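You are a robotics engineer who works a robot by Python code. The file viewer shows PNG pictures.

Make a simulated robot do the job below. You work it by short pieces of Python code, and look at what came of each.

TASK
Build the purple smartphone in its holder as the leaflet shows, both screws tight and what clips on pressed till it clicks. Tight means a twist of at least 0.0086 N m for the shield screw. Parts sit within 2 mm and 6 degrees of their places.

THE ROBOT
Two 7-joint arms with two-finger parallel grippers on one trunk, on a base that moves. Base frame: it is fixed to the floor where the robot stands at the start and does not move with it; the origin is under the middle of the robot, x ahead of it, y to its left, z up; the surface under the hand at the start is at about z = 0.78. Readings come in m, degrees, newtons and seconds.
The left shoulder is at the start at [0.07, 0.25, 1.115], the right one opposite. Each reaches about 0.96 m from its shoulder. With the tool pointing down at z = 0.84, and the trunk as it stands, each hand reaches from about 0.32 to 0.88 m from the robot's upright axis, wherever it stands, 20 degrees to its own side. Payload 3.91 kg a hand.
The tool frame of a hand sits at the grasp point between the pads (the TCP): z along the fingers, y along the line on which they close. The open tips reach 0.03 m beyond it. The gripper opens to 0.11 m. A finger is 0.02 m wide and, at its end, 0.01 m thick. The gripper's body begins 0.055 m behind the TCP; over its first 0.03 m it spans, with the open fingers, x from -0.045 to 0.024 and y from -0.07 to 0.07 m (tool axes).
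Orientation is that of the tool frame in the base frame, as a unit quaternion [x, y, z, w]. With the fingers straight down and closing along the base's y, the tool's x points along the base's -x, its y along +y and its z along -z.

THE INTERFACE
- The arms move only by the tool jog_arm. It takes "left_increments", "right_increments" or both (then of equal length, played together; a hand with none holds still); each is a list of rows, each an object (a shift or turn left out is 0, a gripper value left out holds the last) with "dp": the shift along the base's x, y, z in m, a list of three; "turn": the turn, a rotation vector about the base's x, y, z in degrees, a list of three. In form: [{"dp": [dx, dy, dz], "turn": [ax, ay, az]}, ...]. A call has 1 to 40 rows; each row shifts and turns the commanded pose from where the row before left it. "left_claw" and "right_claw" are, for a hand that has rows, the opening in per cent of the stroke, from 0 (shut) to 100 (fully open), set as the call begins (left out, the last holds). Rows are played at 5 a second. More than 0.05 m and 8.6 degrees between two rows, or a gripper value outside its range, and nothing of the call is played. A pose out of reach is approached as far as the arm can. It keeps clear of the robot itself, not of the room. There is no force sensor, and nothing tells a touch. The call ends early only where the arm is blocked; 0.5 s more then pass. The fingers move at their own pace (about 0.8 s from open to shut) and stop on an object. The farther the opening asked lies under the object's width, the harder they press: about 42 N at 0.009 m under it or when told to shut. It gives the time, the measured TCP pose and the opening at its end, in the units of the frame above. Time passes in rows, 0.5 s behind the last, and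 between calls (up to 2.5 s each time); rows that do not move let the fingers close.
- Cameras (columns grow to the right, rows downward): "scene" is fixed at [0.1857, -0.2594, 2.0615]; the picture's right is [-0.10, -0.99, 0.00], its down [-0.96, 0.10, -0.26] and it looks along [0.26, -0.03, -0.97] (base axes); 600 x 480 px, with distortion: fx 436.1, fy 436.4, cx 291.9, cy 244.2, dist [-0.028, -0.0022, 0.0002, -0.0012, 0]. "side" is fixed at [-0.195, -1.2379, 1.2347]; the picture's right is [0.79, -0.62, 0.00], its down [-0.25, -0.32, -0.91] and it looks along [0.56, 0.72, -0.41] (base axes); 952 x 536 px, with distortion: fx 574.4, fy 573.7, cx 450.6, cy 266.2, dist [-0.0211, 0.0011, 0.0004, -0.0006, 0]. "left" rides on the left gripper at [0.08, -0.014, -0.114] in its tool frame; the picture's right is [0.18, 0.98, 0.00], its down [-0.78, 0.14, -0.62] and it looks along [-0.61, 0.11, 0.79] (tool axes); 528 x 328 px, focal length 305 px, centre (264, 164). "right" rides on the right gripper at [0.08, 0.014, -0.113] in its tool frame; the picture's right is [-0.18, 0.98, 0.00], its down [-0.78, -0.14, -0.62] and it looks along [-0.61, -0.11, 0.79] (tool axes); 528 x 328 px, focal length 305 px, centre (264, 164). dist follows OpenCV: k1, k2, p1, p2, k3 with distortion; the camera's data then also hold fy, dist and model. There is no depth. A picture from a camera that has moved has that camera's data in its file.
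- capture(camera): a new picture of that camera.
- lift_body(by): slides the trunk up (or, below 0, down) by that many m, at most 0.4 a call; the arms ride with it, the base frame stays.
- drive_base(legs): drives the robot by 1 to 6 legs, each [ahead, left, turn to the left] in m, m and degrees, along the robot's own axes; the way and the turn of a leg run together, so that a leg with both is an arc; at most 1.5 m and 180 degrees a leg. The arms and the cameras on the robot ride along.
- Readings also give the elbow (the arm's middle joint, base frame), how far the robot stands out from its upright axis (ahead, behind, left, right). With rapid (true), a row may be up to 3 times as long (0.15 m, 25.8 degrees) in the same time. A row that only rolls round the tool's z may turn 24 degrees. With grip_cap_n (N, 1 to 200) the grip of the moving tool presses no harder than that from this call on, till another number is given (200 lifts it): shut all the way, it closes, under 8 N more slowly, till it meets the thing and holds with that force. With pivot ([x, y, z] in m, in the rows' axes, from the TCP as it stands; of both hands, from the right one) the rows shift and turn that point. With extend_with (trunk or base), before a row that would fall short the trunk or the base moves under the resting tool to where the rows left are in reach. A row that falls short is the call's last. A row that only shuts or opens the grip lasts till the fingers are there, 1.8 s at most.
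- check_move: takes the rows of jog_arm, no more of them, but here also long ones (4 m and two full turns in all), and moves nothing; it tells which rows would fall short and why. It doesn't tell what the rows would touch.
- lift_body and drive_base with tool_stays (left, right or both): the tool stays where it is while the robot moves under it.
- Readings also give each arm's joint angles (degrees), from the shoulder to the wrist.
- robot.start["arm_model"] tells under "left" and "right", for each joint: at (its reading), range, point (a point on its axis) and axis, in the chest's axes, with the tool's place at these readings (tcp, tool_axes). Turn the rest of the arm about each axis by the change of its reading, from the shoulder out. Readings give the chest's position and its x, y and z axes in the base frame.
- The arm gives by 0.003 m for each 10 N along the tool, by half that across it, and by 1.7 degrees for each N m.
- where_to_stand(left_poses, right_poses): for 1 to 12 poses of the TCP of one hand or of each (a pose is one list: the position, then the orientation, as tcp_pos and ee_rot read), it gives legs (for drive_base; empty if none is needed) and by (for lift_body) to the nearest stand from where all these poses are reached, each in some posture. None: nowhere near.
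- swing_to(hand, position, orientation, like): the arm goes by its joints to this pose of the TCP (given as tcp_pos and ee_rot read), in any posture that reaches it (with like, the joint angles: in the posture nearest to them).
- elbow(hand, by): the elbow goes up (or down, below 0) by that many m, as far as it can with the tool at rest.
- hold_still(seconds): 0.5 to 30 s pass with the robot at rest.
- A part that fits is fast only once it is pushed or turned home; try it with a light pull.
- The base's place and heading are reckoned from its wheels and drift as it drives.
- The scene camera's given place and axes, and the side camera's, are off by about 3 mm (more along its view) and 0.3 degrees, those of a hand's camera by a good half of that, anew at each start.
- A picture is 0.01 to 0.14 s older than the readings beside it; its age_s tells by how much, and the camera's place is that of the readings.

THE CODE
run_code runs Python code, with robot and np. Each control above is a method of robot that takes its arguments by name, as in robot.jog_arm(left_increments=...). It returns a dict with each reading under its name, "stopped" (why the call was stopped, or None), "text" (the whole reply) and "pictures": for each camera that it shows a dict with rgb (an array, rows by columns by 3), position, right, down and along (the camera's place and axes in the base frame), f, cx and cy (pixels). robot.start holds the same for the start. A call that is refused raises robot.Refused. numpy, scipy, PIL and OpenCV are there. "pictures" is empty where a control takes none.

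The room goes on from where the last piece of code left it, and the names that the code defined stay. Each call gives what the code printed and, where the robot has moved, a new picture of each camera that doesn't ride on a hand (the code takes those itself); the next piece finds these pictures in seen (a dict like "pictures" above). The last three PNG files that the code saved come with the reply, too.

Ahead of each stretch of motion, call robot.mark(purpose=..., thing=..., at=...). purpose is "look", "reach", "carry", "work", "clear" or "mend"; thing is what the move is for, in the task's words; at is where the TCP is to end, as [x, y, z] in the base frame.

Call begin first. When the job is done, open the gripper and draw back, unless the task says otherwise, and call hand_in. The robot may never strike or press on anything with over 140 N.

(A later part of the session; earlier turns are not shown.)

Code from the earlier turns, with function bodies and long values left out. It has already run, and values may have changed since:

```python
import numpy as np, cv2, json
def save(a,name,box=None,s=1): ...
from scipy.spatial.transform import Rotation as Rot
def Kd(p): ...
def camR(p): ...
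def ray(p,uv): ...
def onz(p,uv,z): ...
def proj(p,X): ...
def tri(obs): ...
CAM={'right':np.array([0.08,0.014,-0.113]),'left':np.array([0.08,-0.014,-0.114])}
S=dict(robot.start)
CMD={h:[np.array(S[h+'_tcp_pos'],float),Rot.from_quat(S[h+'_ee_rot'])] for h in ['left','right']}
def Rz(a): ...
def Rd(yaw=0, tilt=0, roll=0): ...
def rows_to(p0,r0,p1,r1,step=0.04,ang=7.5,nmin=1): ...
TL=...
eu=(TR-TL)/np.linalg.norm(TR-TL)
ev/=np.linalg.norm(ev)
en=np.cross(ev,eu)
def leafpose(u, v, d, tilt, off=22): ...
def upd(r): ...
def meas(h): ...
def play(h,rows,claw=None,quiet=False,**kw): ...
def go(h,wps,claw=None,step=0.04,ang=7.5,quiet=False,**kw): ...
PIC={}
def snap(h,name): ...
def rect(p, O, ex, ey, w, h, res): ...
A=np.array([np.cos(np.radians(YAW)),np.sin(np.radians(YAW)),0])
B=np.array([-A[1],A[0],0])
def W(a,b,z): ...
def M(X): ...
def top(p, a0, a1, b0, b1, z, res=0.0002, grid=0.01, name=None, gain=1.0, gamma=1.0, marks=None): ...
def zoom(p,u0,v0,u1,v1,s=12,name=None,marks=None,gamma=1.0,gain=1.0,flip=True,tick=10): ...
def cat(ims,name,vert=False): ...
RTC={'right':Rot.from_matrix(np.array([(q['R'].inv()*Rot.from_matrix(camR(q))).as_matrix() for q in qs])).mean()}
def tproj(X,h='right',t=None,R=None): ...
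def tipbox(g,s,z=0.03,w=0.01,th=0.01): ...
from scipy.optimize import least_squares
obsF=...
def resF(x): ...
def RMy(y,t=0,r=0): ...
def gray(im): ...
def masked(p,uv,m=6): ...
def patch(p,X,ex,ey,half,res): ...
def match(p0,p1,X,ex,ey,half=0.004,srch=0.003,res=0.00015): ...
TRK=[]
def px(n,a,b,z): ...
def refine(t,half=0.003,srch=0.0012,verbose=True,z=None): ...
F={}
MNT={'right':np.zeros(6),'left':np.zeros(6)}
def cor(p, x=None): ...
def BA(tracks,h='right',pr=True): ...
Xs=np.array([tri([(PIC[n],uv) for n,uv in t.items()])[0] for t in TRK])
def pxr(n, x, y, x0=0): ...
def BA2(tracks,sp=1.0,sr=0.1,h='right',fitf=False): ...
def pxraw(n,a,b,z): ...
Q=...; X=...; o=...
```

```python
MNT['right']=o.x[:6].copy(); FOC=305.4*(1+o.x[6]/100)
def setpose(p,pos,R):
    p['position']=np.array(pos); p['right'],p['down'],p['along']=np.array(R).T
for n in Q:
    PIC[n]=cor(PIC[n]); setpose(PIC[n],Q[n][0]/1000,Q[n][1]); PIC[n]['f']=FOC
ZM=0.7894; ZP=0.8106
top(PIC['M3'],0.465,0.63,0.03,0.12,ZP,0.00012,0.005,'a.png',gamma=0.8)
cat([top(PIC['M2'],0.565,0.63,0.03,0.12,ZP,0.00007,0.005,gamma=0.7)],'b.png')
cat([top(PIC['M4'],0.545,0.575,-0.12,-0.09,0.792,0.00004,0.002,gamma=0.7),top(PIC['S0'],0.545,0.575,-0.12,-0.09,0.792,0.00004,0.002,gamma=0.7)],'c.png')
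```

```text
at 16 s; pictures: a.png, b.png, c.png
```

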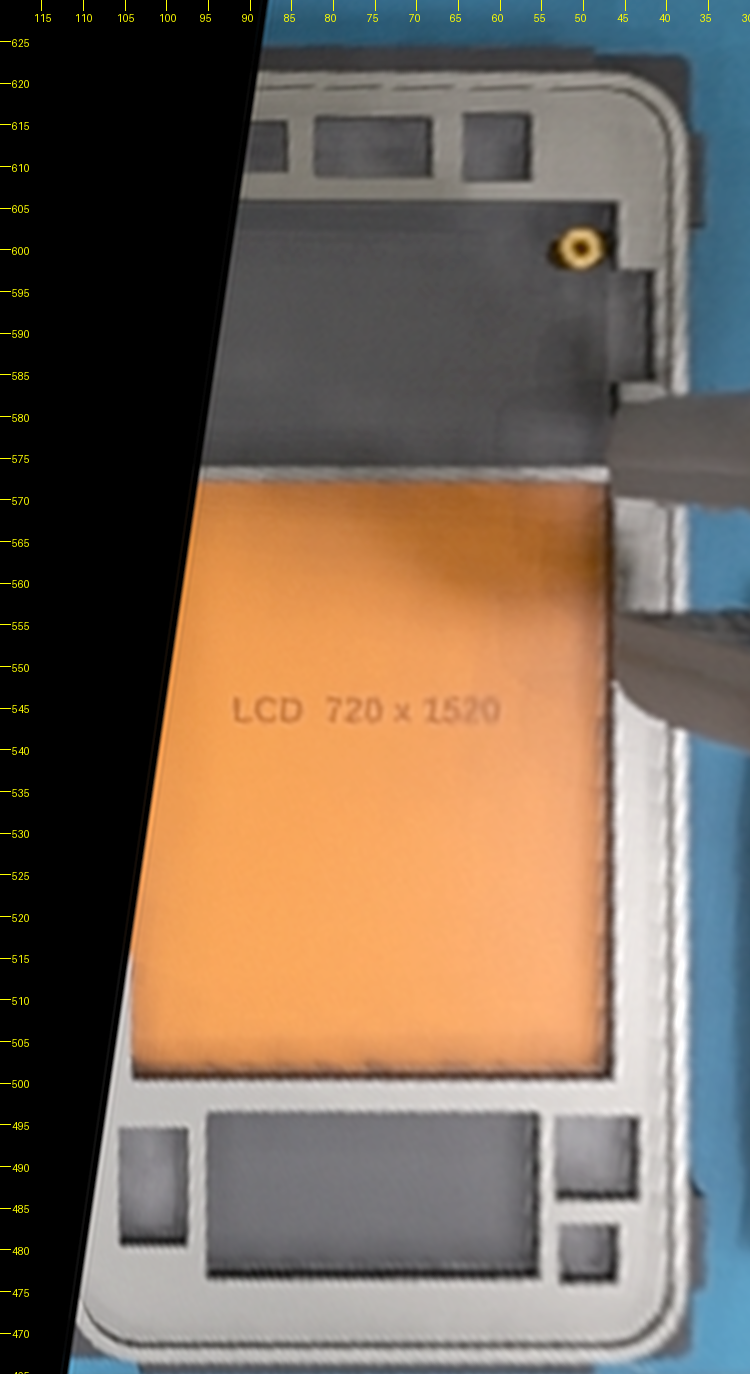

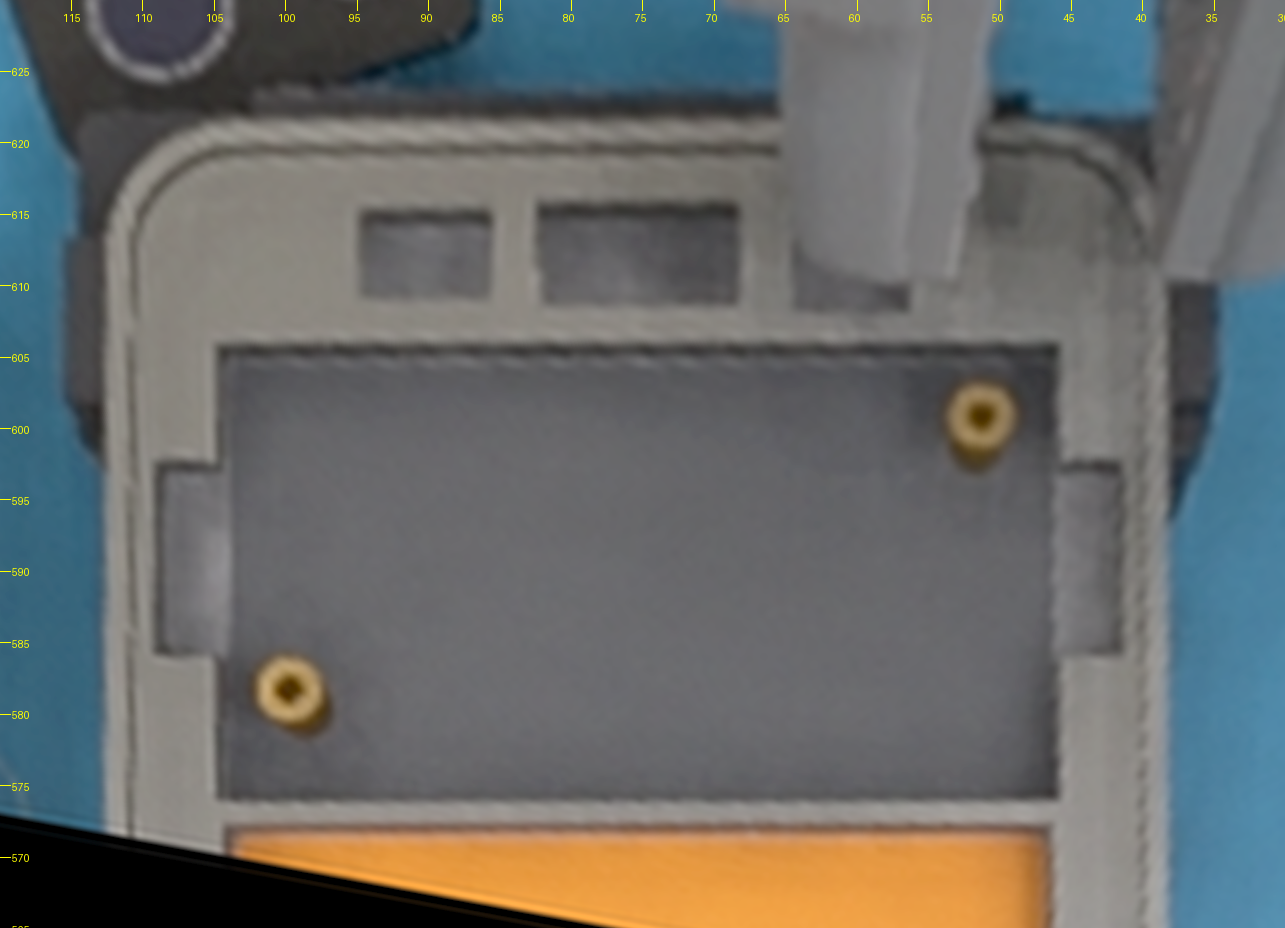

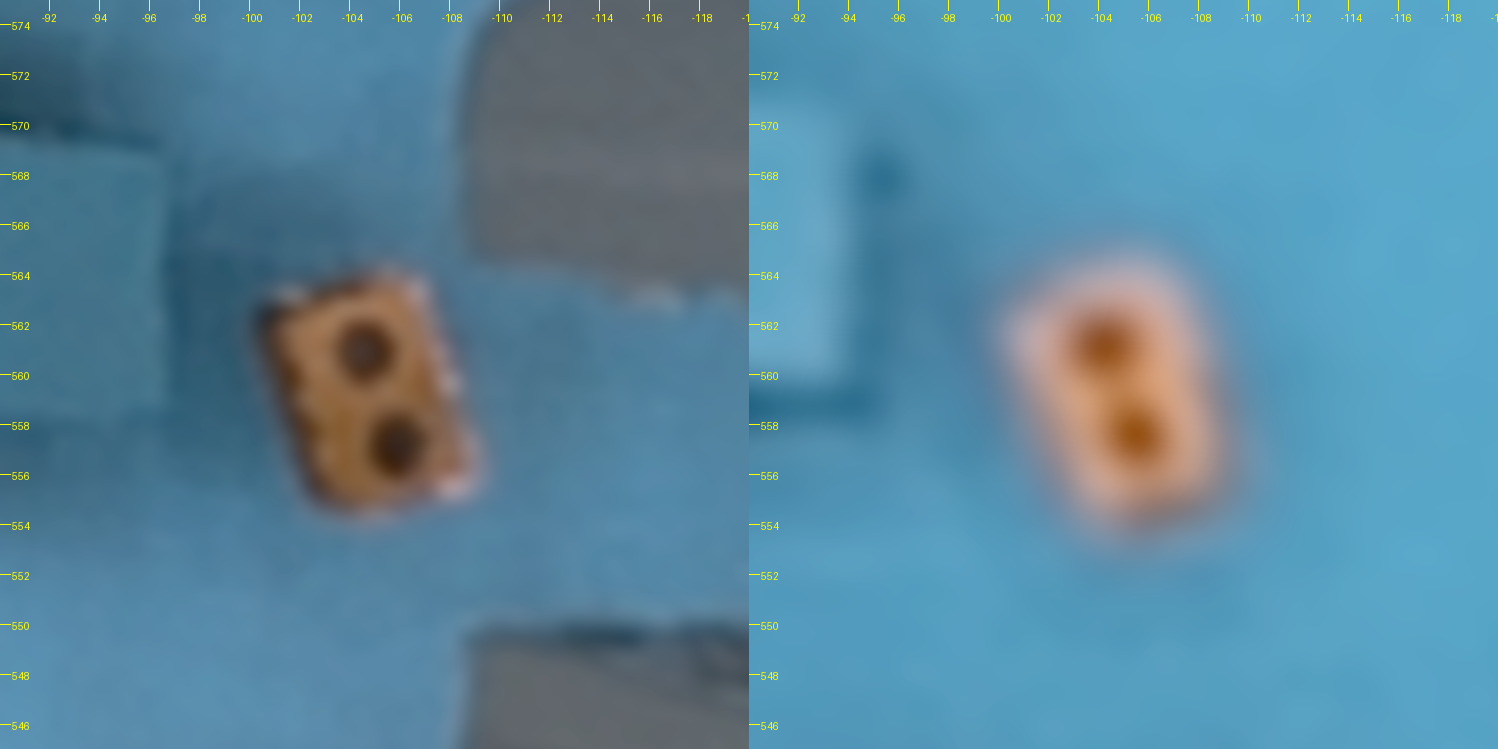

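```python
from scipy.ndimage import map_coordinates, gaussian_filter1d
MB=np.array([A,B,[0,0,1.]])      # base -> mat axes
def Wm(x): return np.array(x,float)@MB/1000   # mat mm -> base m
def Mm(X): return np.array(X,float)@MB.T*1000
def pj(p,Xm):
    Xc=(Wm(Xm)-p['position'])@camR(p); return Xc[...,:2]/Xc[...,2:]*p['f']+np.array([p['cx'],p['cy']])
# joint fit of the fingers with the mount found above
RTC0=RTC['right']
def resF(x):
    t=CAM['right']+x[:3]/1000; R=RTC0*Rot.from_rotvec(x[3:6],degrees=True); r=[]
    for g,s,n,uv in obsF:
        Xc=R.inv().apply(np.array([n*(0.01+x[7]/1000),s*(g/2+x[6]/1000),0.03])-t)
        r+=list((Xc[:2]/Xc[2]*FOC+[264,164]-uv)/0.35)
    return np.r_[r,(x[:3]-RTC0.apply(MNT['right'][:3]))/0.7,(x[3:6]-MNT['right'][3:])/0.03,x[6]/2,x[7]/0.7]
of=least_squares(resF,np.zeros(8)); print(of.x,of.fun.round(1))
TC={'right':(CAM['right']+of.x[:3]/1000,RTC0*Rot.from_rotvec(MNT['right'][3:],degrees=True))}
def toolpose(p):
    t,R=TC[p['hand']]; Rt=Rot.from_matrix(camR(p))*R.inv(); return p['position']-Rt.apply(t),Rt
def tip(p):
    x,R=toolpose(p); return Mm(x+R.apply([0,0,0.03]))
def rerr(R,yaw=None):
    # yaw (mat), and lean of the fingers along a and b, degrees
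    Rm=MB@R.as_matrix(); return np.array([np.degrees(np.arctan2(-Rm[0,1],Rm[1,1])),np.degrees(Rm[0,2]),np.degrees(Rm[1,2])])
def tpj(Xt,h='right'):
    t,R=TC[h]; Xc=R.inv().apply(np.atleast_2d(Xt)/1000-t); return Xc[:,:2]/Xc[:,2:]*FOC+[264,164]
def fmask(p,m=3):
    g=p['gap']*1000; Mk=np.zeros((328,528),'u1')
    for s in(1,-1):
        for prof in (((0,30),(11.5,30),(12.5,10),(0,10)),((0,12),(17,12),(21,-45),(0,-45))):
            pts=tpj([[x,s*(g/2+y),z] for x in(-10.5,10.5) for y,z in prof],p['hand'])
            cv2.fillConvexPoly(Mk,cv2.convexHull(np.round(pts).astype('i4')),1)
    poly=np.array([[55,226],[464,174],[512,234],[528,260],[528,328],[0,328],[12,288]])
    if p['hand']=='left': poly[:,0]=528-poly[:,0]
    cv2.fillPoly(Mk,[poly.astype('i4')],1); Mk[:1]=1;Mk[:,:1]=1;Mk[:,-1:]=1
    return cv2.dilate(Mk,np.ones((2*m+1,2*m+1),'u1'))
def chan(p,c='g'):
    im=p['rgb'].astype('f4')
    return {'g':im@np.array([.299,.587,.114],'f4'),'r':im[...,0],'b':im[...,2],'rb':im[...,0]-im[...,2]}[c]
def edge(p,P0,P1,pol,rng=1.0,G=None,Mk=None,full=False):
    # offset (mm) of the edge along the normal n (left of P0->P1); pol=+1: brighter toward n
    P0=np.array(P0,float);P1=np.array(P1,float); d=P1-P0; L=np.linalg.norm(d); n=np.array([-d[1],d[0],0])/L
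    s=np.linspace(0,1,max(6,int(L/0.2))); t=np.arange(-rng-0.6,rng+0.601,0.04)
    X=P0+s[:,None,None]*d+t[None,:,None]*n; uv=pj(p,X)
    if uv[...,0].min()<1 or uv[...,0].max()>526 or uv[...,1].min()<1 or uv[...,1].max()>326: return None
    if Mk is not None and Mk[np.round(uv[...,1]).astype(int),np.round(uv[...,0]).astype(int)].any(): return None
    G=chan(p) if G is None else G
    pr=map_coordinates(G,[uv[...,1],uv[...,0]],order=3,prefilter=True).mean(0)
    g=gaussian_filter1d(pr,3,order=1,mode='nearest')/0.04; g=np.abs(g) if pol==0 else g*pol
    k=np.where(np.abs(t)<=rng)[0]; i=k[g[k].argmax()]
    if i in(k[0],k[-1]): return None
    off=t[i]+0.04*(g[i-1]-g[i+1])/(2*(g[i-1]-2*g[i]+g[i+1]))
    return (off,g[i],n,t,pr) if full else (off,g[i],n)
def rect_edges(a0,a1,b0,b1,z,pol,trim=0.9,L=9):
    # pol=+1: brighter outside.  Yields name,P0,P1,pol with the normal pointing outward
    E=[]
    for nm,P0,P1 in [('a1',(a1,b1),(a1,b0)),('b0',(a1,b0),(a0,b0)),('a0',(a0,b0),(a0,b1)),('b1',(a0,b1),(a1,b1))]:
        P0=np.r_[P0,z];P1=np.r_[P1,z]; l=np.linalg.norm(P1-P0); u=(P1-P0)/l; k=int(np.ceil((l-2*trim)/L)); ss=np.linspace(trim,l-trim,k+1)
        E+=[(nm,P0+u*ss[i],P0+u*ss[i+1],pol) for i in range(k)]
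    return E
PK={'sens':[609.1,615.4,85.6,94.9],'ear':[608.6,615.9,68.2,82.4],'fcam':[608.2,616.3,56.2,64.3],'main':[574.1,605.9,45.9,104.8],'bat':[500.4,572.3,46.3,104.3],
    'chg':[476.6,496.6,55.2,95.2],'ant':[480.5,494.7,97.5,105.7],'vib':[486,496.1,43.3,53.3],'mic':[476.1,483.2,45.8,52.8]}
for k,v in PK.items():
    print(k)
    for n in ['M2','M3']:
        p=PIC[n]; Mk=fmask(p,2); G=chan(p,'b'); out={}
        for nm,P0,P1,pol in rect_edges(*v,810.6,1):
            e=edge(p,P0,P1,pol,0.8,G,Mk)
            if e: c=(P0+P1)/2+e[0]*e[2]; out.setdefault(nm,[]).append(round(float(c[0] if nm[0]=='a' else c[1]),2))
        print('  ',n,out)
for n in ['M1','M2','M3','M4']:
    p=PIC[n]; print(n,tip(p),rerr(toolpose(p)[1]),Mm(p['cmd'][0])-[0,0,30],rerr(p['cmd'][1]))
```

```text
[-1.0435  1.989  -0.4593  0.0013 -0.1093  0.0575  0.9381 -0.124 ] [-0.4 -0.2 -0.6 -0.   0.3  0.8  0.1 -1.4 -0.1 -0.5  1.1  1.2 -0.   1.2  0.5  0.   0.2 -0.2  0.5 -0.2]
sens
   M2 {'a1': [615.41], 'b0': [85.5], 'a0': [609.04], 'b1': [95.05]}
   M3 {'b0': [85.43]}
ear
   M2 {'a1': [615.9, 615.93], 'a0': [608.57, 608.55], 'b1': [82.52]}
   M3 {'a1': [616.14, 616.19], 'b0': [68.09], 'a0': [608.6, 608.58], 'b1': [82.47]}
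fcam
   M2 {}
   M3 {'a1': [616.67], 'b0': [56.2], 'a0': [608.14], 'b1': [64.58]}
main
   M2 {'a1': [606.02, 606.03, 606.03, 606.04, 606.05, 606.03, 606.05], 'b0': [45.86, 46.27, 46.24, 45.84], 'a0': [573.9, 573.86, 573.85, 573.89, 573.87, 573.86, 573.86], 'b1': [105.0, 104.99]}
   M3 {'a1': [606.14, 606.12, 606.1, 606.09, 606.03], 'b0': [45.84], 'a0': [573.92, 573.96, 573.98, 574.0]}
bat
   M2 {'a1': [572.41, 572.44, 572.42, 572.43, 572.39, 572.38], 'b0': [46.27]}
   M3 {'a1': [572.5, 572.6, 572.53, 572.55], 'b0': [46.3, 46.29, 46.3, 46.3], 'a0': [500.39, 500.37, 500.37, 500.4, 500.4, 500.39, 500.38]}
chg
   M2 {}
   M3 {'a1': [496.72, 496.73, 496.7, 496.71, 496.68], 'b0': [55.23, 55.22, 55.25], 'a0': [476.53, 476.53, 476.51, 476.53, 476.52], 'b1': [95.36, 95.38, 95.39]}
ant
   M2 {}
   M3 {'a1': [494.76], 'b0': [97.39, 97.4], 'a0': [480.51], 'b1': [105.83]}
vib
   M2 {}
   M3 {'a1': [496.23], 'b0': [43.34], 'a0': [485.96], 'b1': [53.62]}
mic
   M2 {}
   M3 {'a1': [483.23], 'b0': [45.79], 'a0': [476.06], 'b1': [53.06]}
M1 [679.5541  17.5855 821.9428] [-0.1539  0.0358 -0.0618] [680.  20. 820.] [-0.  0.  0.]
M2 [614.4323  47.4333 822.9713] [-0.1856  0.1049 -0.0982] [615.  50. 820.] [-0.  0.  0.]
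M3 [564.8361  42.9521 823.2312] [-87.9728  -0.1549  -0.3476] [565.  45. 820.] [-88.   0.   0.]
M4 [ 559.1717 -109.6679  810.2106] [-89.6687  -0.0004  -0.1141] [ 560. -108.  808.] [-90.  -0.  -0.]
at 16 s; pictures: none, as the robot has not moved
```

```python
ZP=810.6; ZM=789.4
PK={'sens':[609.04,615.45,85.47,95.05],'ear':[608.58,616.03,68.09,82.5],'fcam':[608.14,616.55,56.2,64.58],'main':[573.9,606.06,45.85,105.0],'bat':[500.38,572.48,46.29,104.5],
    'chg':[476.52,496.71,55.23,95.38],'ant':[480.51,494.76,97.4,105.83],'vib':[485.96,496.23,43.34,53.62],'mic':[476.06,483.23,45.79,53.06]}
def cen(k): v=PK[k]; return np.array([(v[0]+v[1])/2,(v[2]+v[3])/2])
def rot2(t): c,s=np.cos(np.radians(t)),np.sin(np.radians(t)); return np.array([[c,-s],[s,c]])
def corners(a,b,t,La,Lb): return np.array([[La/2,Lb/2],[La/2,-Lb/2],[-La/2,-Lb/2],[-La/2,Lb/2]])@rot2(t).T+[a,b]
def view(p,a,b,z,half=10,res=0.03,name=None,polys=None,gamma=0.7,gain=1.0,hb=None,grid=2):
    hb=hb or half
    return top(p,(a-half)/1000,(a+half)/1000,(b-hb)/1000,(b+hb)/1000,z/1000,res/1000,grid/1000,name,gain,gamma,[np.array(x)/1000 for x in (polys or [])])
def profs(p,a,b,t,La,Lb,z,ch='g',rng=1.5,trim=1.0):
    # gradient peaks across each side of a rectangle: offset outward, signed strength
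    C=corners(a,b,t,La,Lb); G=chan(p,ch); out=[]
    for i,nm in enumerate(['+a','-b','-a','+b']):
        P0,P1=np.r_[C[i],z],np.r_[C[(i+1)%4],z]; u=(P1-P0)/np.linalg.norm(P1-P0); n=np.array([-u[1],u[0],0])
        tt=np.arange(-rng,rng,0.03); s=np.linspace(0,1,30); X=(P0+u*trim)+s[:,None,None]*(P1-P0-2*u*trim)+tt[None,:,None]*n; uv=pj(p,X)
        pr=map_coordinates(G,[uv[...,1],uv[...,0]],order=3).mean(0); g=gaussian_filter1d(pr,3,order=1,mode='nearest')/0.03
        pk=[(round(float(tt[j]),2),int(g[j])) for j in range(1,len(g)-1) if abs(g[j])>abs(g[j-1]) and abs(g[j])>=abs(g[j+1]) and abs(g[j])>0.25*np.abs(g).max()]
        cam=Mm(p['position']); sl=(cam-(P0+P1)/2)@n/(cam[2]-z)
        print('  ',nm,'slope %.2f'%sl,pk)
print('sens');profs(PIC['M4'],559.1,-105.1,17.5,9,6,792,'g'); profs(PIC['M4'],559.1,-105.1,17.5,9,6,792,'rb')
print('ear');profs(PIC['M1'],660.6,-0.5,-2,7,14,791.7,'r');profs(PIC['M3'],660.6,-0.5,-2,7,14,791.7,'r')
print('fcam');profs(PIC['M1'],645.6,-2.5,43,8,8,793.4,'g');
cat([view(PIC['M4'],559.1,-105.1,792,8,0.032,polys=[corners(559.1,-105.1,17.5,9,6)]),view(PIC['M1'],653,-1,792,14,0.05,polys=[corners(660.6,-0.5,-2,7,14),corners(645.6,-2.5,43,8,8)]),view(PIC['M3'],653,-1,792,14,0.05,polys=[corners(660.6,-0.5,-2,7,14),corners(645.6,-2.5,43,8,8)])],'a.png')
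```

```text
sens
   +a slope 0.20 [(-1.35, 38), (-0.45, -51)]
   -b slope -0.43 [(-1.41, 10), (-0.57, 24), (0.27, -29)]
   -a slope -0.26 [(-1.14, 25), (0.54, -8)]
   +b slope 0.39 [(-0.18, -44), (0.93, 31)]
   +a slope 0.20 [(0.18, -76)]
   -b slope -0.43 [(0.0, -75)]
   -a slope -0.26 [(-0.06, -79)]
   +b slope 0.39 [(0.6, -62)]
ear
   +a slope -0.37 [(-1.23, 107), (-0.03, -113)]
   -b slope -0.23 [(-1.35, 63), (-0.15, -115)]
   -a slope 0.33 [(-1.35, 73), (-0.15, -154)]
   +b slope 0.15 [(-1.38, 49), (-0.42, -115)]
   +a slope -0.52 [(-1.17, 84), (0.06, -95)]
   -b slope -0.73 [(-1.23, 56), (0.45, -78)]
   -a slope 0.48 [(-1.32, 82), (-0.09, -149)]
   +b slope 0.65 [(-0.6, -94)]
fcam
   +a slope -0.07 [(-1.26, 31), (-0.33, -39), (0.39, 29)]
   -b slope -0.36 [(-1.35, 26), (0.03, 53)]
   -a slope 0.02 [(-1.08, -17), (-0.33, 68)]
   +b slope 0.31 [(-0.75, -34), (0.93, 79)]
at 16 s; pictures: a.png
```

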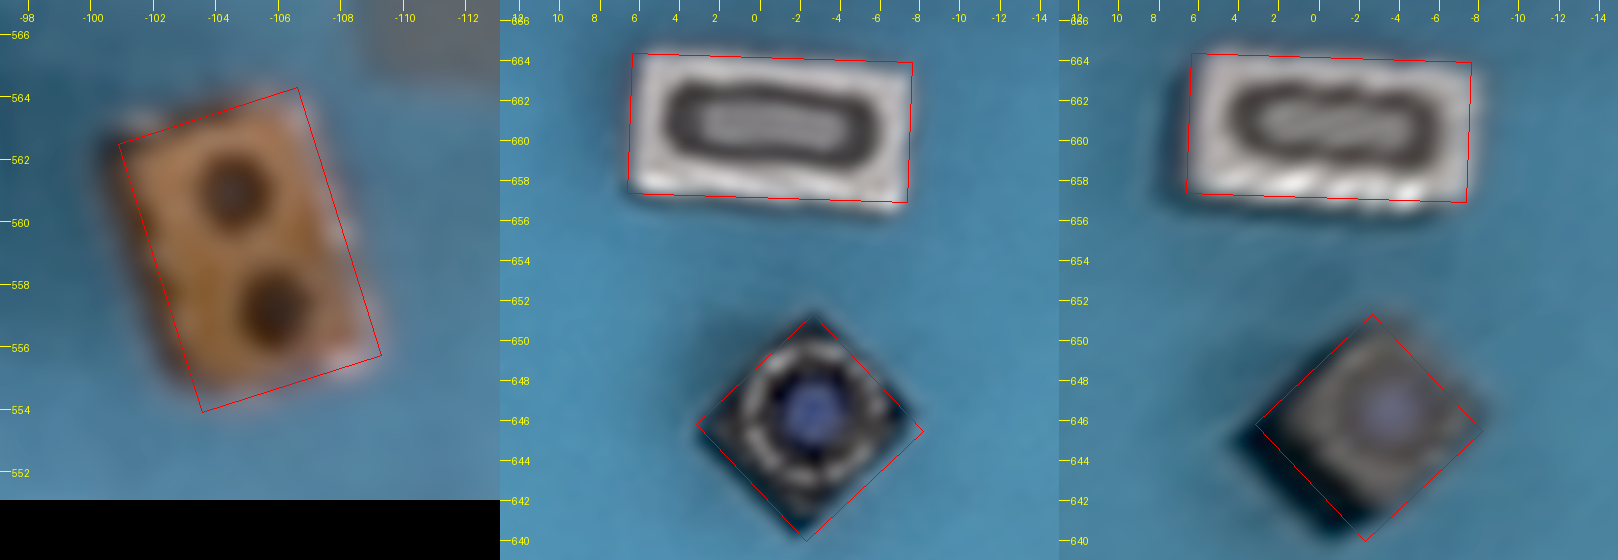

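```python
LM={}
def addlm(name,ref,X,half=3.0): LM[name]=(np.array(X,float),ref,half)
def lmz(name,ref,uv,z,half=3.0): addlm(name,ref,Mm(onz(PIC[ref],uv,z/1000)),half)
for k,ref,z,hf in [('sh1','M4',798.9,3),('sh2','M4',798.9,3),('scam','M4',795.3,3.5),('sens','M4',792,3.5),('speck','M4',789.4,1.5),('scr2','M2',789.4,4),('scr3','M2',789.4,4),('fcam','M1',793.8,3),('ear','M1',791.7,4),('lens1','M2',791.7,6),('lens2','M2',791.7,5),('lcd','M3',807.8,6),('lark','M3',800.9,6)]:
    lmz(k,ref,F[k][ref],z,hf)
addlm('bar1','M4',[515,-104,798.9],4); addlm('bar2','M4',[515,-88,798.9],4)
def visible(p,X,half,Mk):
    uv=pj(p,np.array(X)+np.array([[i,j,0] for i in(-half,0,half) for j in(-half,0,half)]))
    if uv[:,0].min()<2 or uv[:,0].max()>525 or uv[:,1].min()<2 or uv[:,1].max()>325: return False
    return not Mk[uv[:,1].astype(int),uv[:,0].astype(int)].any()
def lm_obs(p,srch=2.0,cmin=0.75):
    Mk=fmask(p,2); ob=[]
    for k,(X,ref,hf) in LM.items():
        if PIC[ref] is p or not visible(p,X,hf,Mk): continue
        Y,c=match(PIC[ref],p,Wm(X),-B,-A,hf/1000,srch/1000,0.0001)
        if c>cmin: ob.append((k,X,pj(p,Mm(Y)),c))
    return ob
FE={}   # frame edges in use: name -> list of (P0,P1,pol)
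for k,v in PK.items(): FE[k]=[e[1:] for e in rect_edges(*v,ZP,1) if not(k=='main' and e[0][0]=='b')]
def edge_obs(p,rng=1.0,keys=None):
    Mk=fmask(p,3); G=chan(p,'b'); ob=[]
    if p.get('held') is not None: cv2.fillConvexPoly(Mk,cv2.convexHull(np.round(p['held']).astype('i4')),1)
    for k in (keys or FE):
        for P0,P1,pol in FE[k]:
            e=edge(p,P0,P1,pol,rng,G,Mk)
            if e and e[1]>15:
                c=(P0+P1)/2; ob.append((k,c,e[2],pj(p,c+e[0]*e[2]),e[1]))
    return ob
def locate(p,lm=True,fe=True,pr=True,sp=0.6,sr=0.04,keys=None):
    p0=cor(p); p['f']=FOC; pos0=p0['position'].copy(); R0_=camR(p0); x=np.zeros(6); setpose(p,pos0,R0_)
    for it,rng in enumerate((1.3,0.7,0.5) if fe else (1,)):
        lo=lm_obs(p) if lm else []; eo=edge_obs(p,rng,keys) if fe else []
        def f(x):
            pos=Mm(pos0)+x[:3]; R=MB@Rot.from_rotvec(x[3:],degrees=True).as_matrix()@R0_; r=[]
            def back(uv,z): v=R@np.r_[(uv-[264,164])/FOC,1]; return pos+v*(z-pos[2])/v[2]
            for k,X,uv,c in lo: r+=list((back(uv,X[2])-X)[:2]/0.15)
            for k,c,n,uv,g in eo: r.append((back(uv,c[2])-c)@n/0.08)
            return np.r_[r,x[:3]/sp,x[3:]/sr]
        o=least_squares(f,x,loss='cauchy',f_scale=1.5); x=o.x
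        setpose(p,pos0+Wm(x[:3]),Rot.from_rotvec(x[3:],degrees=True).as_matrix()@R0_)
    sd_=np.sqrt(np.diag(np.linalg.inv(o.jac.T@o.jac)))
    if pr: print(' located: shift',x[:3].round(2),'rot',x[3:].round(2),'sd',sd_[:3].round(2),'lm',[k for k,*_ in lo],'edges',len(eo),'med res',np.median(np.abs(o.fun[:-6])).round(2) if len(o.fun)>6 else None)
    return p
H='right'
def look(name,lm=True,fe=True,held=None,h=None,keys=None):
    h=h or H; p=snap(h,name); p['held']=held; p['raw']=(np.array(p['position'],float),camR(p)); locate(p,lm,fe,keys=keys)
    t=tip(p); c=Mm(CMD[h][0]+CMD[h][1].apply([0,0,0.03]))
    print(' ',name,'tip',t.round(2),'yaw,lean',rerr(toolpose(p)[1]).round(2),'tip-cmd',(t-c).round(2),'cmd yaw',rerr(CMD[h][1]).round(2))
    return p
OFF={'right':np.array([-0.6,-2.1,2.4])}   # true tip minus commanded tip, mat axes
def tgt(a,b,z,yaw,xo=0,yo=0,zo=0,h=None,lean=(0,0)):
    # commanded pose that puts the tool point (xo,yo,30+zo) at (a,b,z)
    R=Rot.from_rotvec(A*lean[1]-B*lean[0],degrees=True)*RMy(yaw)
    return Wm(np.array([a,b,z])-OFF[h or H])-R.apply([xo/1000,yo/1000,(30+zo)/1000]),R
def pct(mm): return (mm-0.4)/1.1
def mark(pu,th,w): robot.mark(purpose=pu,thing=th,at=[round(float(x),4) for x in w[0]])
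w=tgt(559.1,-105.1,794,-72.5,5.5)
mark('reach','proximity sensor',w)
go(H,[w+(0.01,)],claw=13.5)
q=look('s1',fe=False)
def intool(p,X):
    x,R=toolpose(p); return R.inv().apply(Wm(X)-x)*1000
print(intool(q,[559.1,-105.1,792.2]))
zoom(q,200,60,330,150,10,'a.png',[tpj(tipbox(q['gap'],s)*1000) for s in(1,-1)],gamma=0.7)
```

```text
right t 17.1 pos [ 0.5183 -0.2395  0.8216] err mm [-1.  -0.5  0. ] rot err [-0.18  0.48  0.27] gap 0.0141 stopped None
 located: shift [-0.71 -0.11  0.24] rot [-0.   -0.   -0.29] sd [0.16 0.14 0.16] lm ['sh1', 'scam', 'sens', 'speck', 'bar1', 'bar2'] edges 0 med res 0.32
  s1 tip [ 560.75 -110.29  794.44] yaw,lean [-72.59  -0.3   -0.31] tip-cmd [-0.6  -2.04  2.84] cmd yaw [-72.5   0.    0. ]
[ 5.4542 -0.0072 32.2221]
at 17 s; pictures: scene, side, a.png
```

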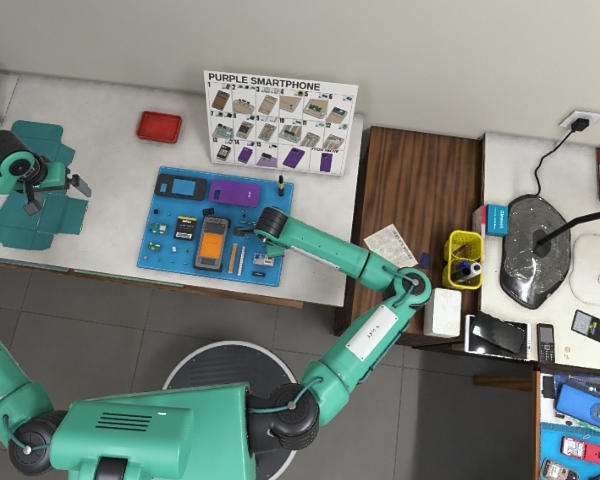

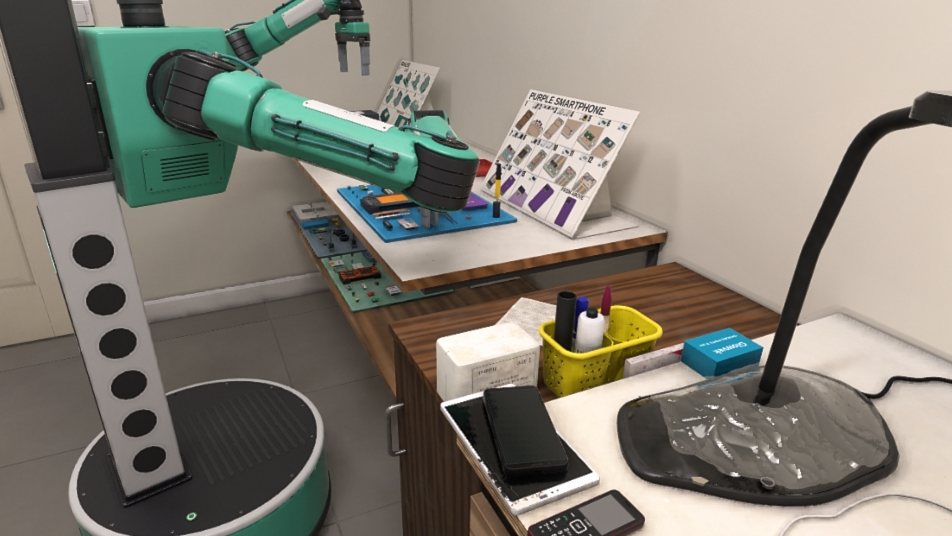

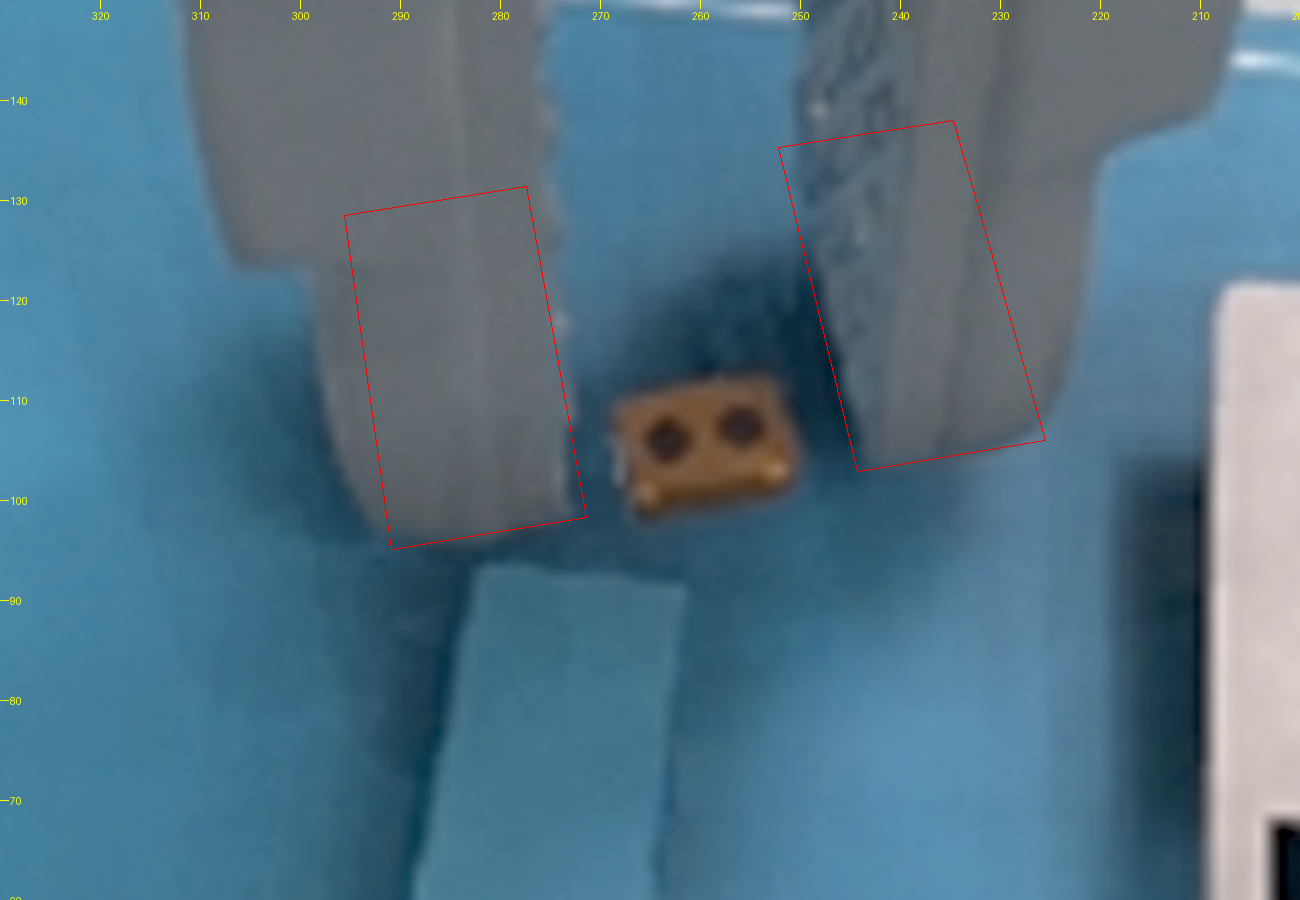

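```python
def rel(d,claw=None,n=1,h=None,yaw=0,quiet=True,**kw):
    h=h or H
    return play(h,[{'dp':(Wm(d)/n).tolist(),'turn':[0,0,yaw/n]} for _ in range(n)],claw,quiet,**kw)
def grip(claw,cap=None,h=None):
    h=h or H; kw={} if cap is None else {'grip_cap_n':cap}
    r=play(h,[{'dp':[0,0,0]}],claw,True,**kw); print(' gap',S[h+'_finger_gap'],'t',S['clock']); return r
rel([0,0,-3.9],n=2)
grip(0,8)
LM.pop('sens')
q=look('s2',fe=False)
print(intool(q,[559.1,-105.1,792.2]))
zoom(q,200,60,330,150,10,'a.png',gamma=0.7)
```

```text
gap 0.0085 t 18.6
 located: shift [0.15 0.23 1.34] rot [-0.   -0.01 -0.01] sd [0.14 0.14 0.16] lm ['sh1', 'scam', 'speck', 'bar1', 'bar2'] edges 0 med res 0.15
  s2 tip [ 560.89 -109.92  791.  ] yaw,lean [-72.38  -0.31  -0.21] tip-cmd [-0.46 -1.68  3.3 ] cmd yaw [-72.5   0.    0. ]
[ 5.1359 -0.2547 28.7964]
at 19 s; pictures: scene, side, a.png
```

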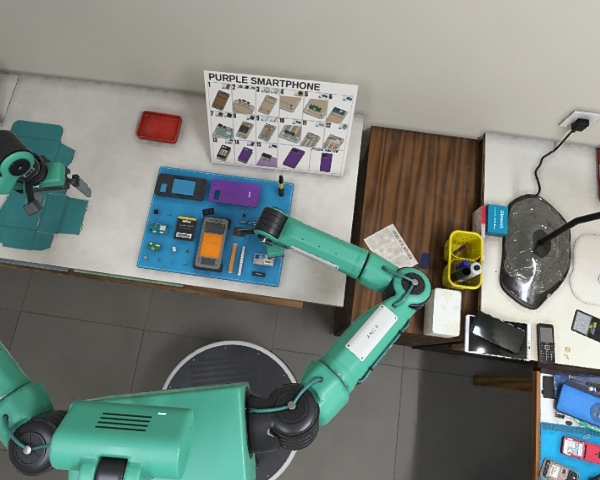

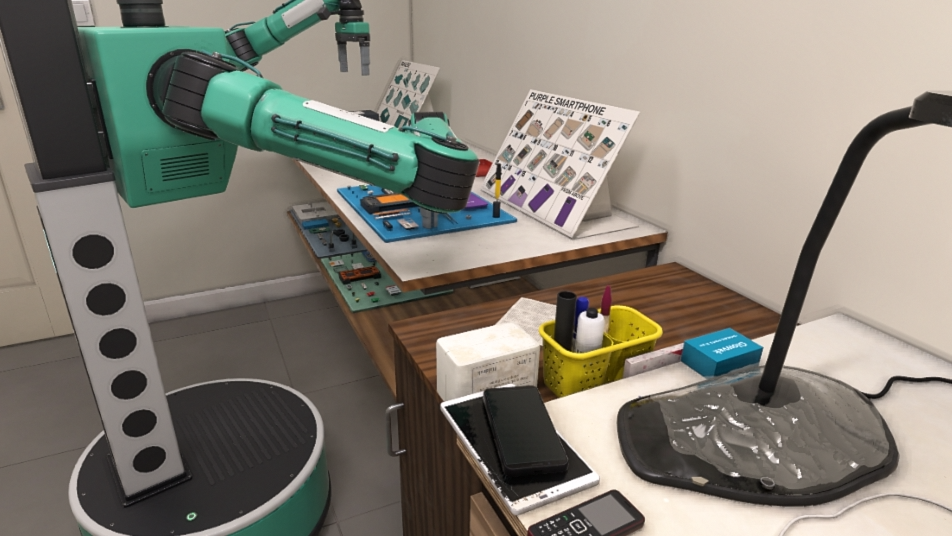

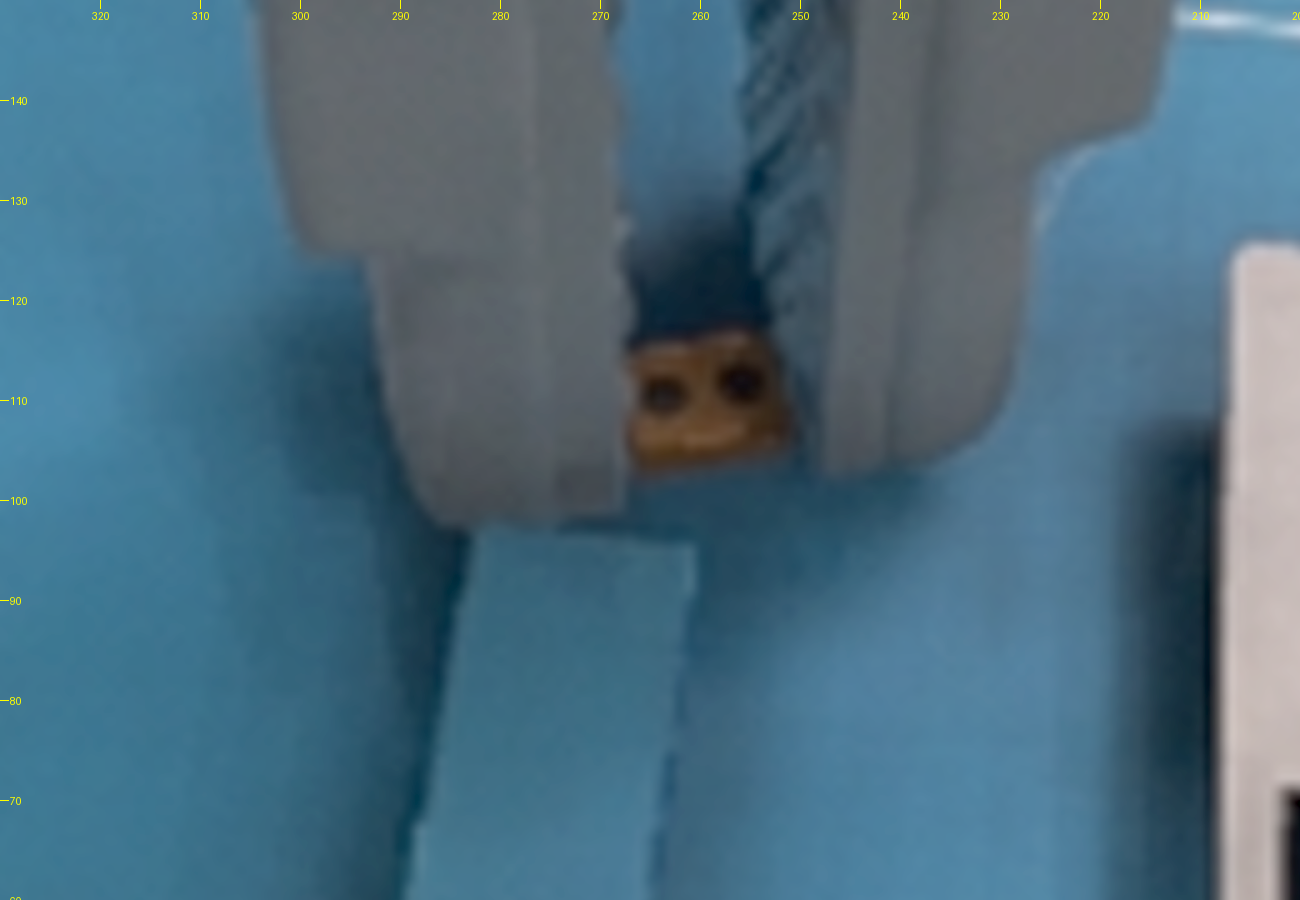

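```python
def here(h=None): h=h or H; return Mm(CMD[h][0]+CMD[h][1].apply([0,0,0.03]))+OFF[h]
def up(z,h=None,step=0.015):
    h=h or H; return (CMD[h][0]+np.array([0,0,(z-here(h)[2])/1000]),CMD[h][1],step)
c=cen('sens'); w=tgt(c[0],c[1],815,-180,5.1)
mark('carry','proximity sensor',w)
go(H,[up(822),tgt(c[0],c[1],824,-180,5.1),w+(0.005,)])
def heldbox(x,y,L,Wd,z0,z1,m=1.5): return tpj([[x+i*(L/2+m),y+j*(Wd/2+m),z] for i in(-1,1) for j in(-1,1) for z in(z0,z1)],H)
def locate(p,lm=True,fe=True,pr=True,sp=0.7,sr=(0.05,0.05,0.2),keys=None):
    p0=cor(p); p['f']=FOC; pos0=p0['position'].copy(); R0_=camR(p0); x=np.zeros(6); setpose(p,pos0,R0_); sr=np.array(sr)
    for it,rng in enumerate((1.5,0.8,0.5) if fe else (1,1)):
        lo=lm_obs(p) if lm else []; eo=edge_obs(p,rng,keys) if fe else []
        def f(x):
            pos=Mm(pos0)+x[:3]; R=MB@Rot.from_rotvec(x[3:],degrees=True).as_matrix()@R0_; r=[]
            def back(uv,z): v=R@np.r_[(uv-[264,164])/FOC,1]; return pos+v*(z-pos[2])/v[2]
            for k,X,uv,c in lo: r+=list((back(uv,X[2])-X)[:2]/(0.3 if len(eo)>12 else 0.15))
            for k,c,n,uv,g in eo: r.append((back(uv,c[2])-c)@n/0.08)
            return np.r_[r,x[:3]/sp,x[3:]/sr]
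        x=least_squares(f,x,loss='soft_l1').x
        o=least_squares(f,x,loss='cauchy',f_scale=2); x=o.x
        setpose(p,pos0+Wm(x[:3]),Rot.from_rotvec(x[3:],degrees=True).as_matrix()@R0_)
    sd_=np.sqrt(np.diag(np.linalg.inv(o.jac.T@o.jac))); p['res']=o.fun; p['lo']=lo; p['eo']=eo
    if pr: print(' located: shift',x[:3].round(2),'rot',x[3:].round(2),'sd',sd_[:3].round(2),'lm',[k for k,*_ in lo],'edges',len(eo),'med res',np.median(np.abs(o.fun[:-6])).round(2) if len(o.fun)>6 else None)
    return p
q=look('s3',held=heldbox(5.1,0,6,9,28.8,31.6))
print(S['right_joint angles'],S['right_elbow'])
def pkpoly(k,z=None): v=PK[k]; z=z or ZP; return np.array([[v[1],v[3],z],[v[1],v[2],z],[v[0],v[2],z],[v[0],v[3],z]])
zoom(q,170,60,330,160,9,'a.png',[pj(q,pkpoly(k)) for k in PK],gamma=0.7)
save(q['rgb'][::-1,::-1].copy(),'b.png',None,2.5)
```

```text
right t 23.6 pos [ 0.6115 -0.057   0.8437] err mm [-0.7 -1.7  1.1] rot err [ 0.07 -0.35 -0.09] gap 0.0085 stopped None
 located: shift [-0.77 -0.62  0.65] rot [-0.27  0.04  0.11] sd [0.23 0.29 0.23] lm ['sh2', 'scr2', 'lens1', 'lens2'] edges 11 med res 0.53
  s3 tip [607.21  90.36 814.73] yaw,lean [-179.97    0.15   -0.08] tip-cmd [-0.54 -2.    2.13] cmd yaw [-180.    0.   -0.]
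[67.0, 20.6, -69.3, 89.5, -112.4, 100.8, 76.6] [0.419, -0.3722, 0.9722]
at 24 s; pictures: scene, side, a.png, b.png
```

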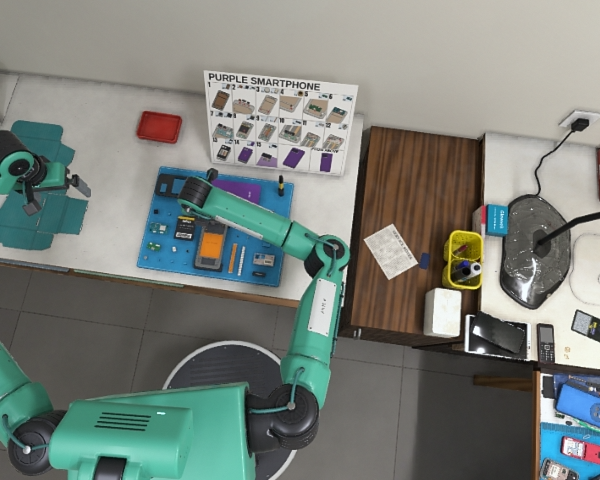

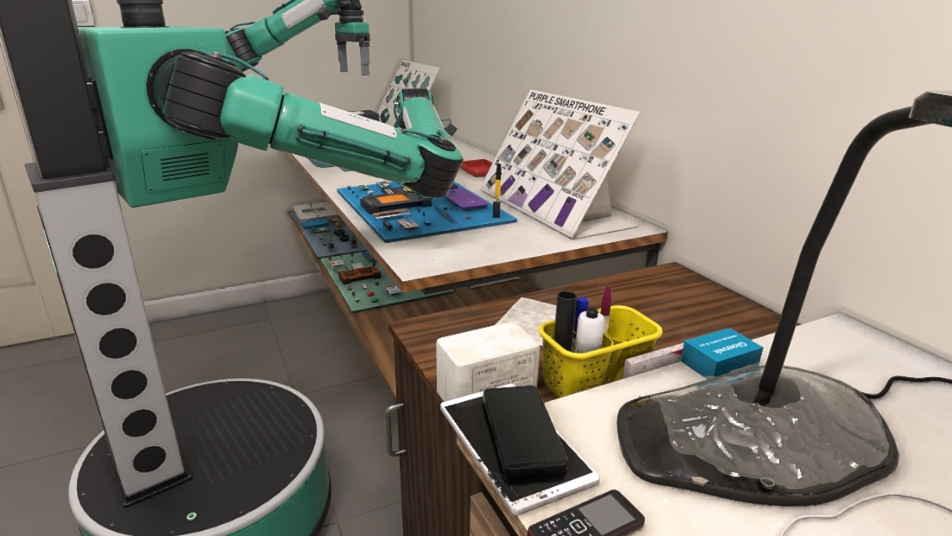

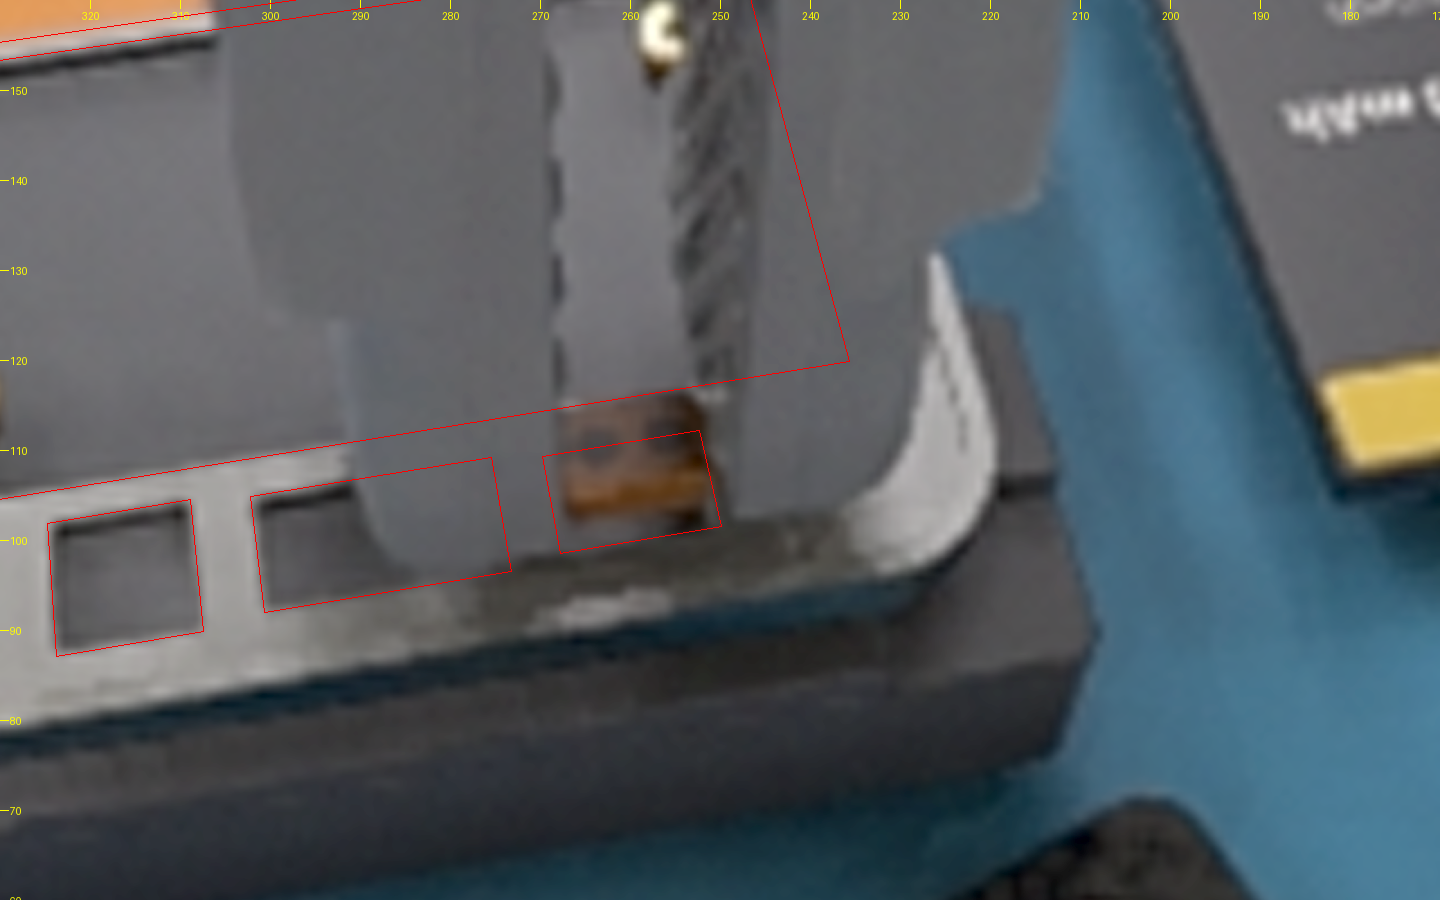

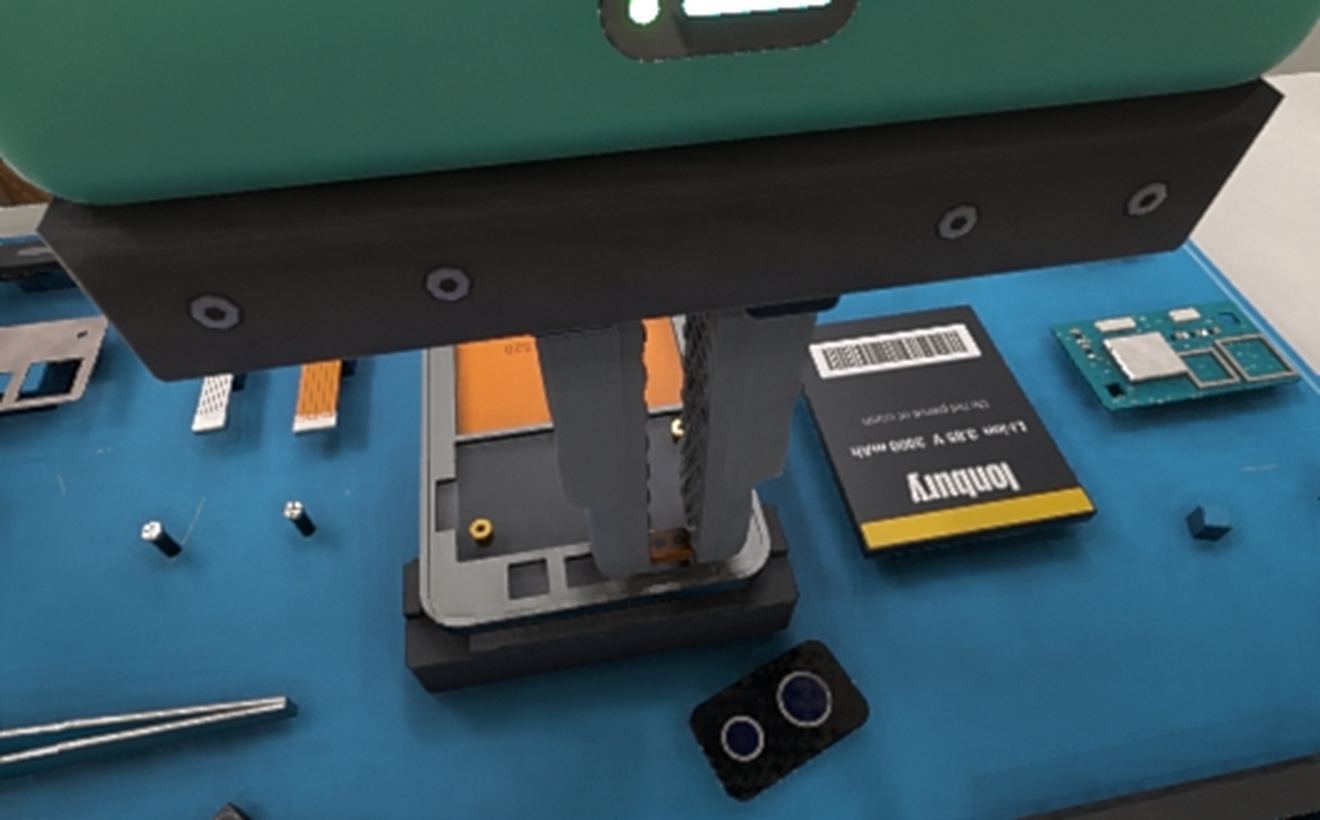

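```python
zt=tip(q)[2]+1.2; c=cen('sens'); print(c,zt)
profs(q,c[0],c[1],0,6,9,zt,'rb'); profs(q,c[0],c[1],0,6,9,zt,'r')
q2=PIC['s2']; profs(q2,559.1,-105.1,17.6-90,6,9,792.2,'rb')
print([(k,np.round(r,1)) for (k,*_),r in zip(q['eo'],q['res'][2*len(q['lo']):])],q['res'][:2*len(q['lo'])].round(1))
cat([view(q,c[0],c[1],zt,9,0.03,polys=[corners(c[0],c[1],0,6,9)]),view(q,c[0],c[1],ZP,9,0.03,polys=[pkpoly('sens')[:,:2]])],'a.png')
```

```text
[612.245  90.26 ] 815.9345298616167
   +a slope 0.50 [(-1.2, 20), (0.93, -31)]
   -b slope 0.08 [(-0.21, -16)]
   -a slope -0.54 [(-1.35, 7), (0.3, -14)]
   +b slope -0.14 [(-1.35, 4), (-0.03, -15)]
   +a slope 0.50 [(-1.14, 13), (-0.18, -22), (1.23, -17)]
   -b slope 0.08 [(-1.41, 7), (-0.75, -15), (0.03, 13)]
   -a slope -0.54 [(-1.35, 16), (0.15, 27), (0.99, -7)]
   +b slope -0.14 [(-0.06, 34)]
   +a slope -0.54 [(-1.32, 10), (0.48, -29)]
   -b slope -0.15 [(-0.45, -28)]
   -a slope 0.50 [(0.81, -39)]
   +b slope 0.09 [(-0.18, -28)]
[('ear', np.float64(-0.5)), ('fcam', np.float64(-1.1)), ('fcam', np.float64(0.6)), ('fcam', np.float64(-0.7)), ('fcam', np.float64(0.3)), ('main', np.float64(-0.3)), ('main', np.float64(-0.2)), ('main', np.float64(-3.0)), ('bat', np.float64(-0.4)), ('bat', np.float64(1.8)), ('bat', np.float64(0.5))] [-0.   0.3 -0.5  1.7  0.3  0.6  0.9  0.6]
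at 24 s; pictures: a.png
```

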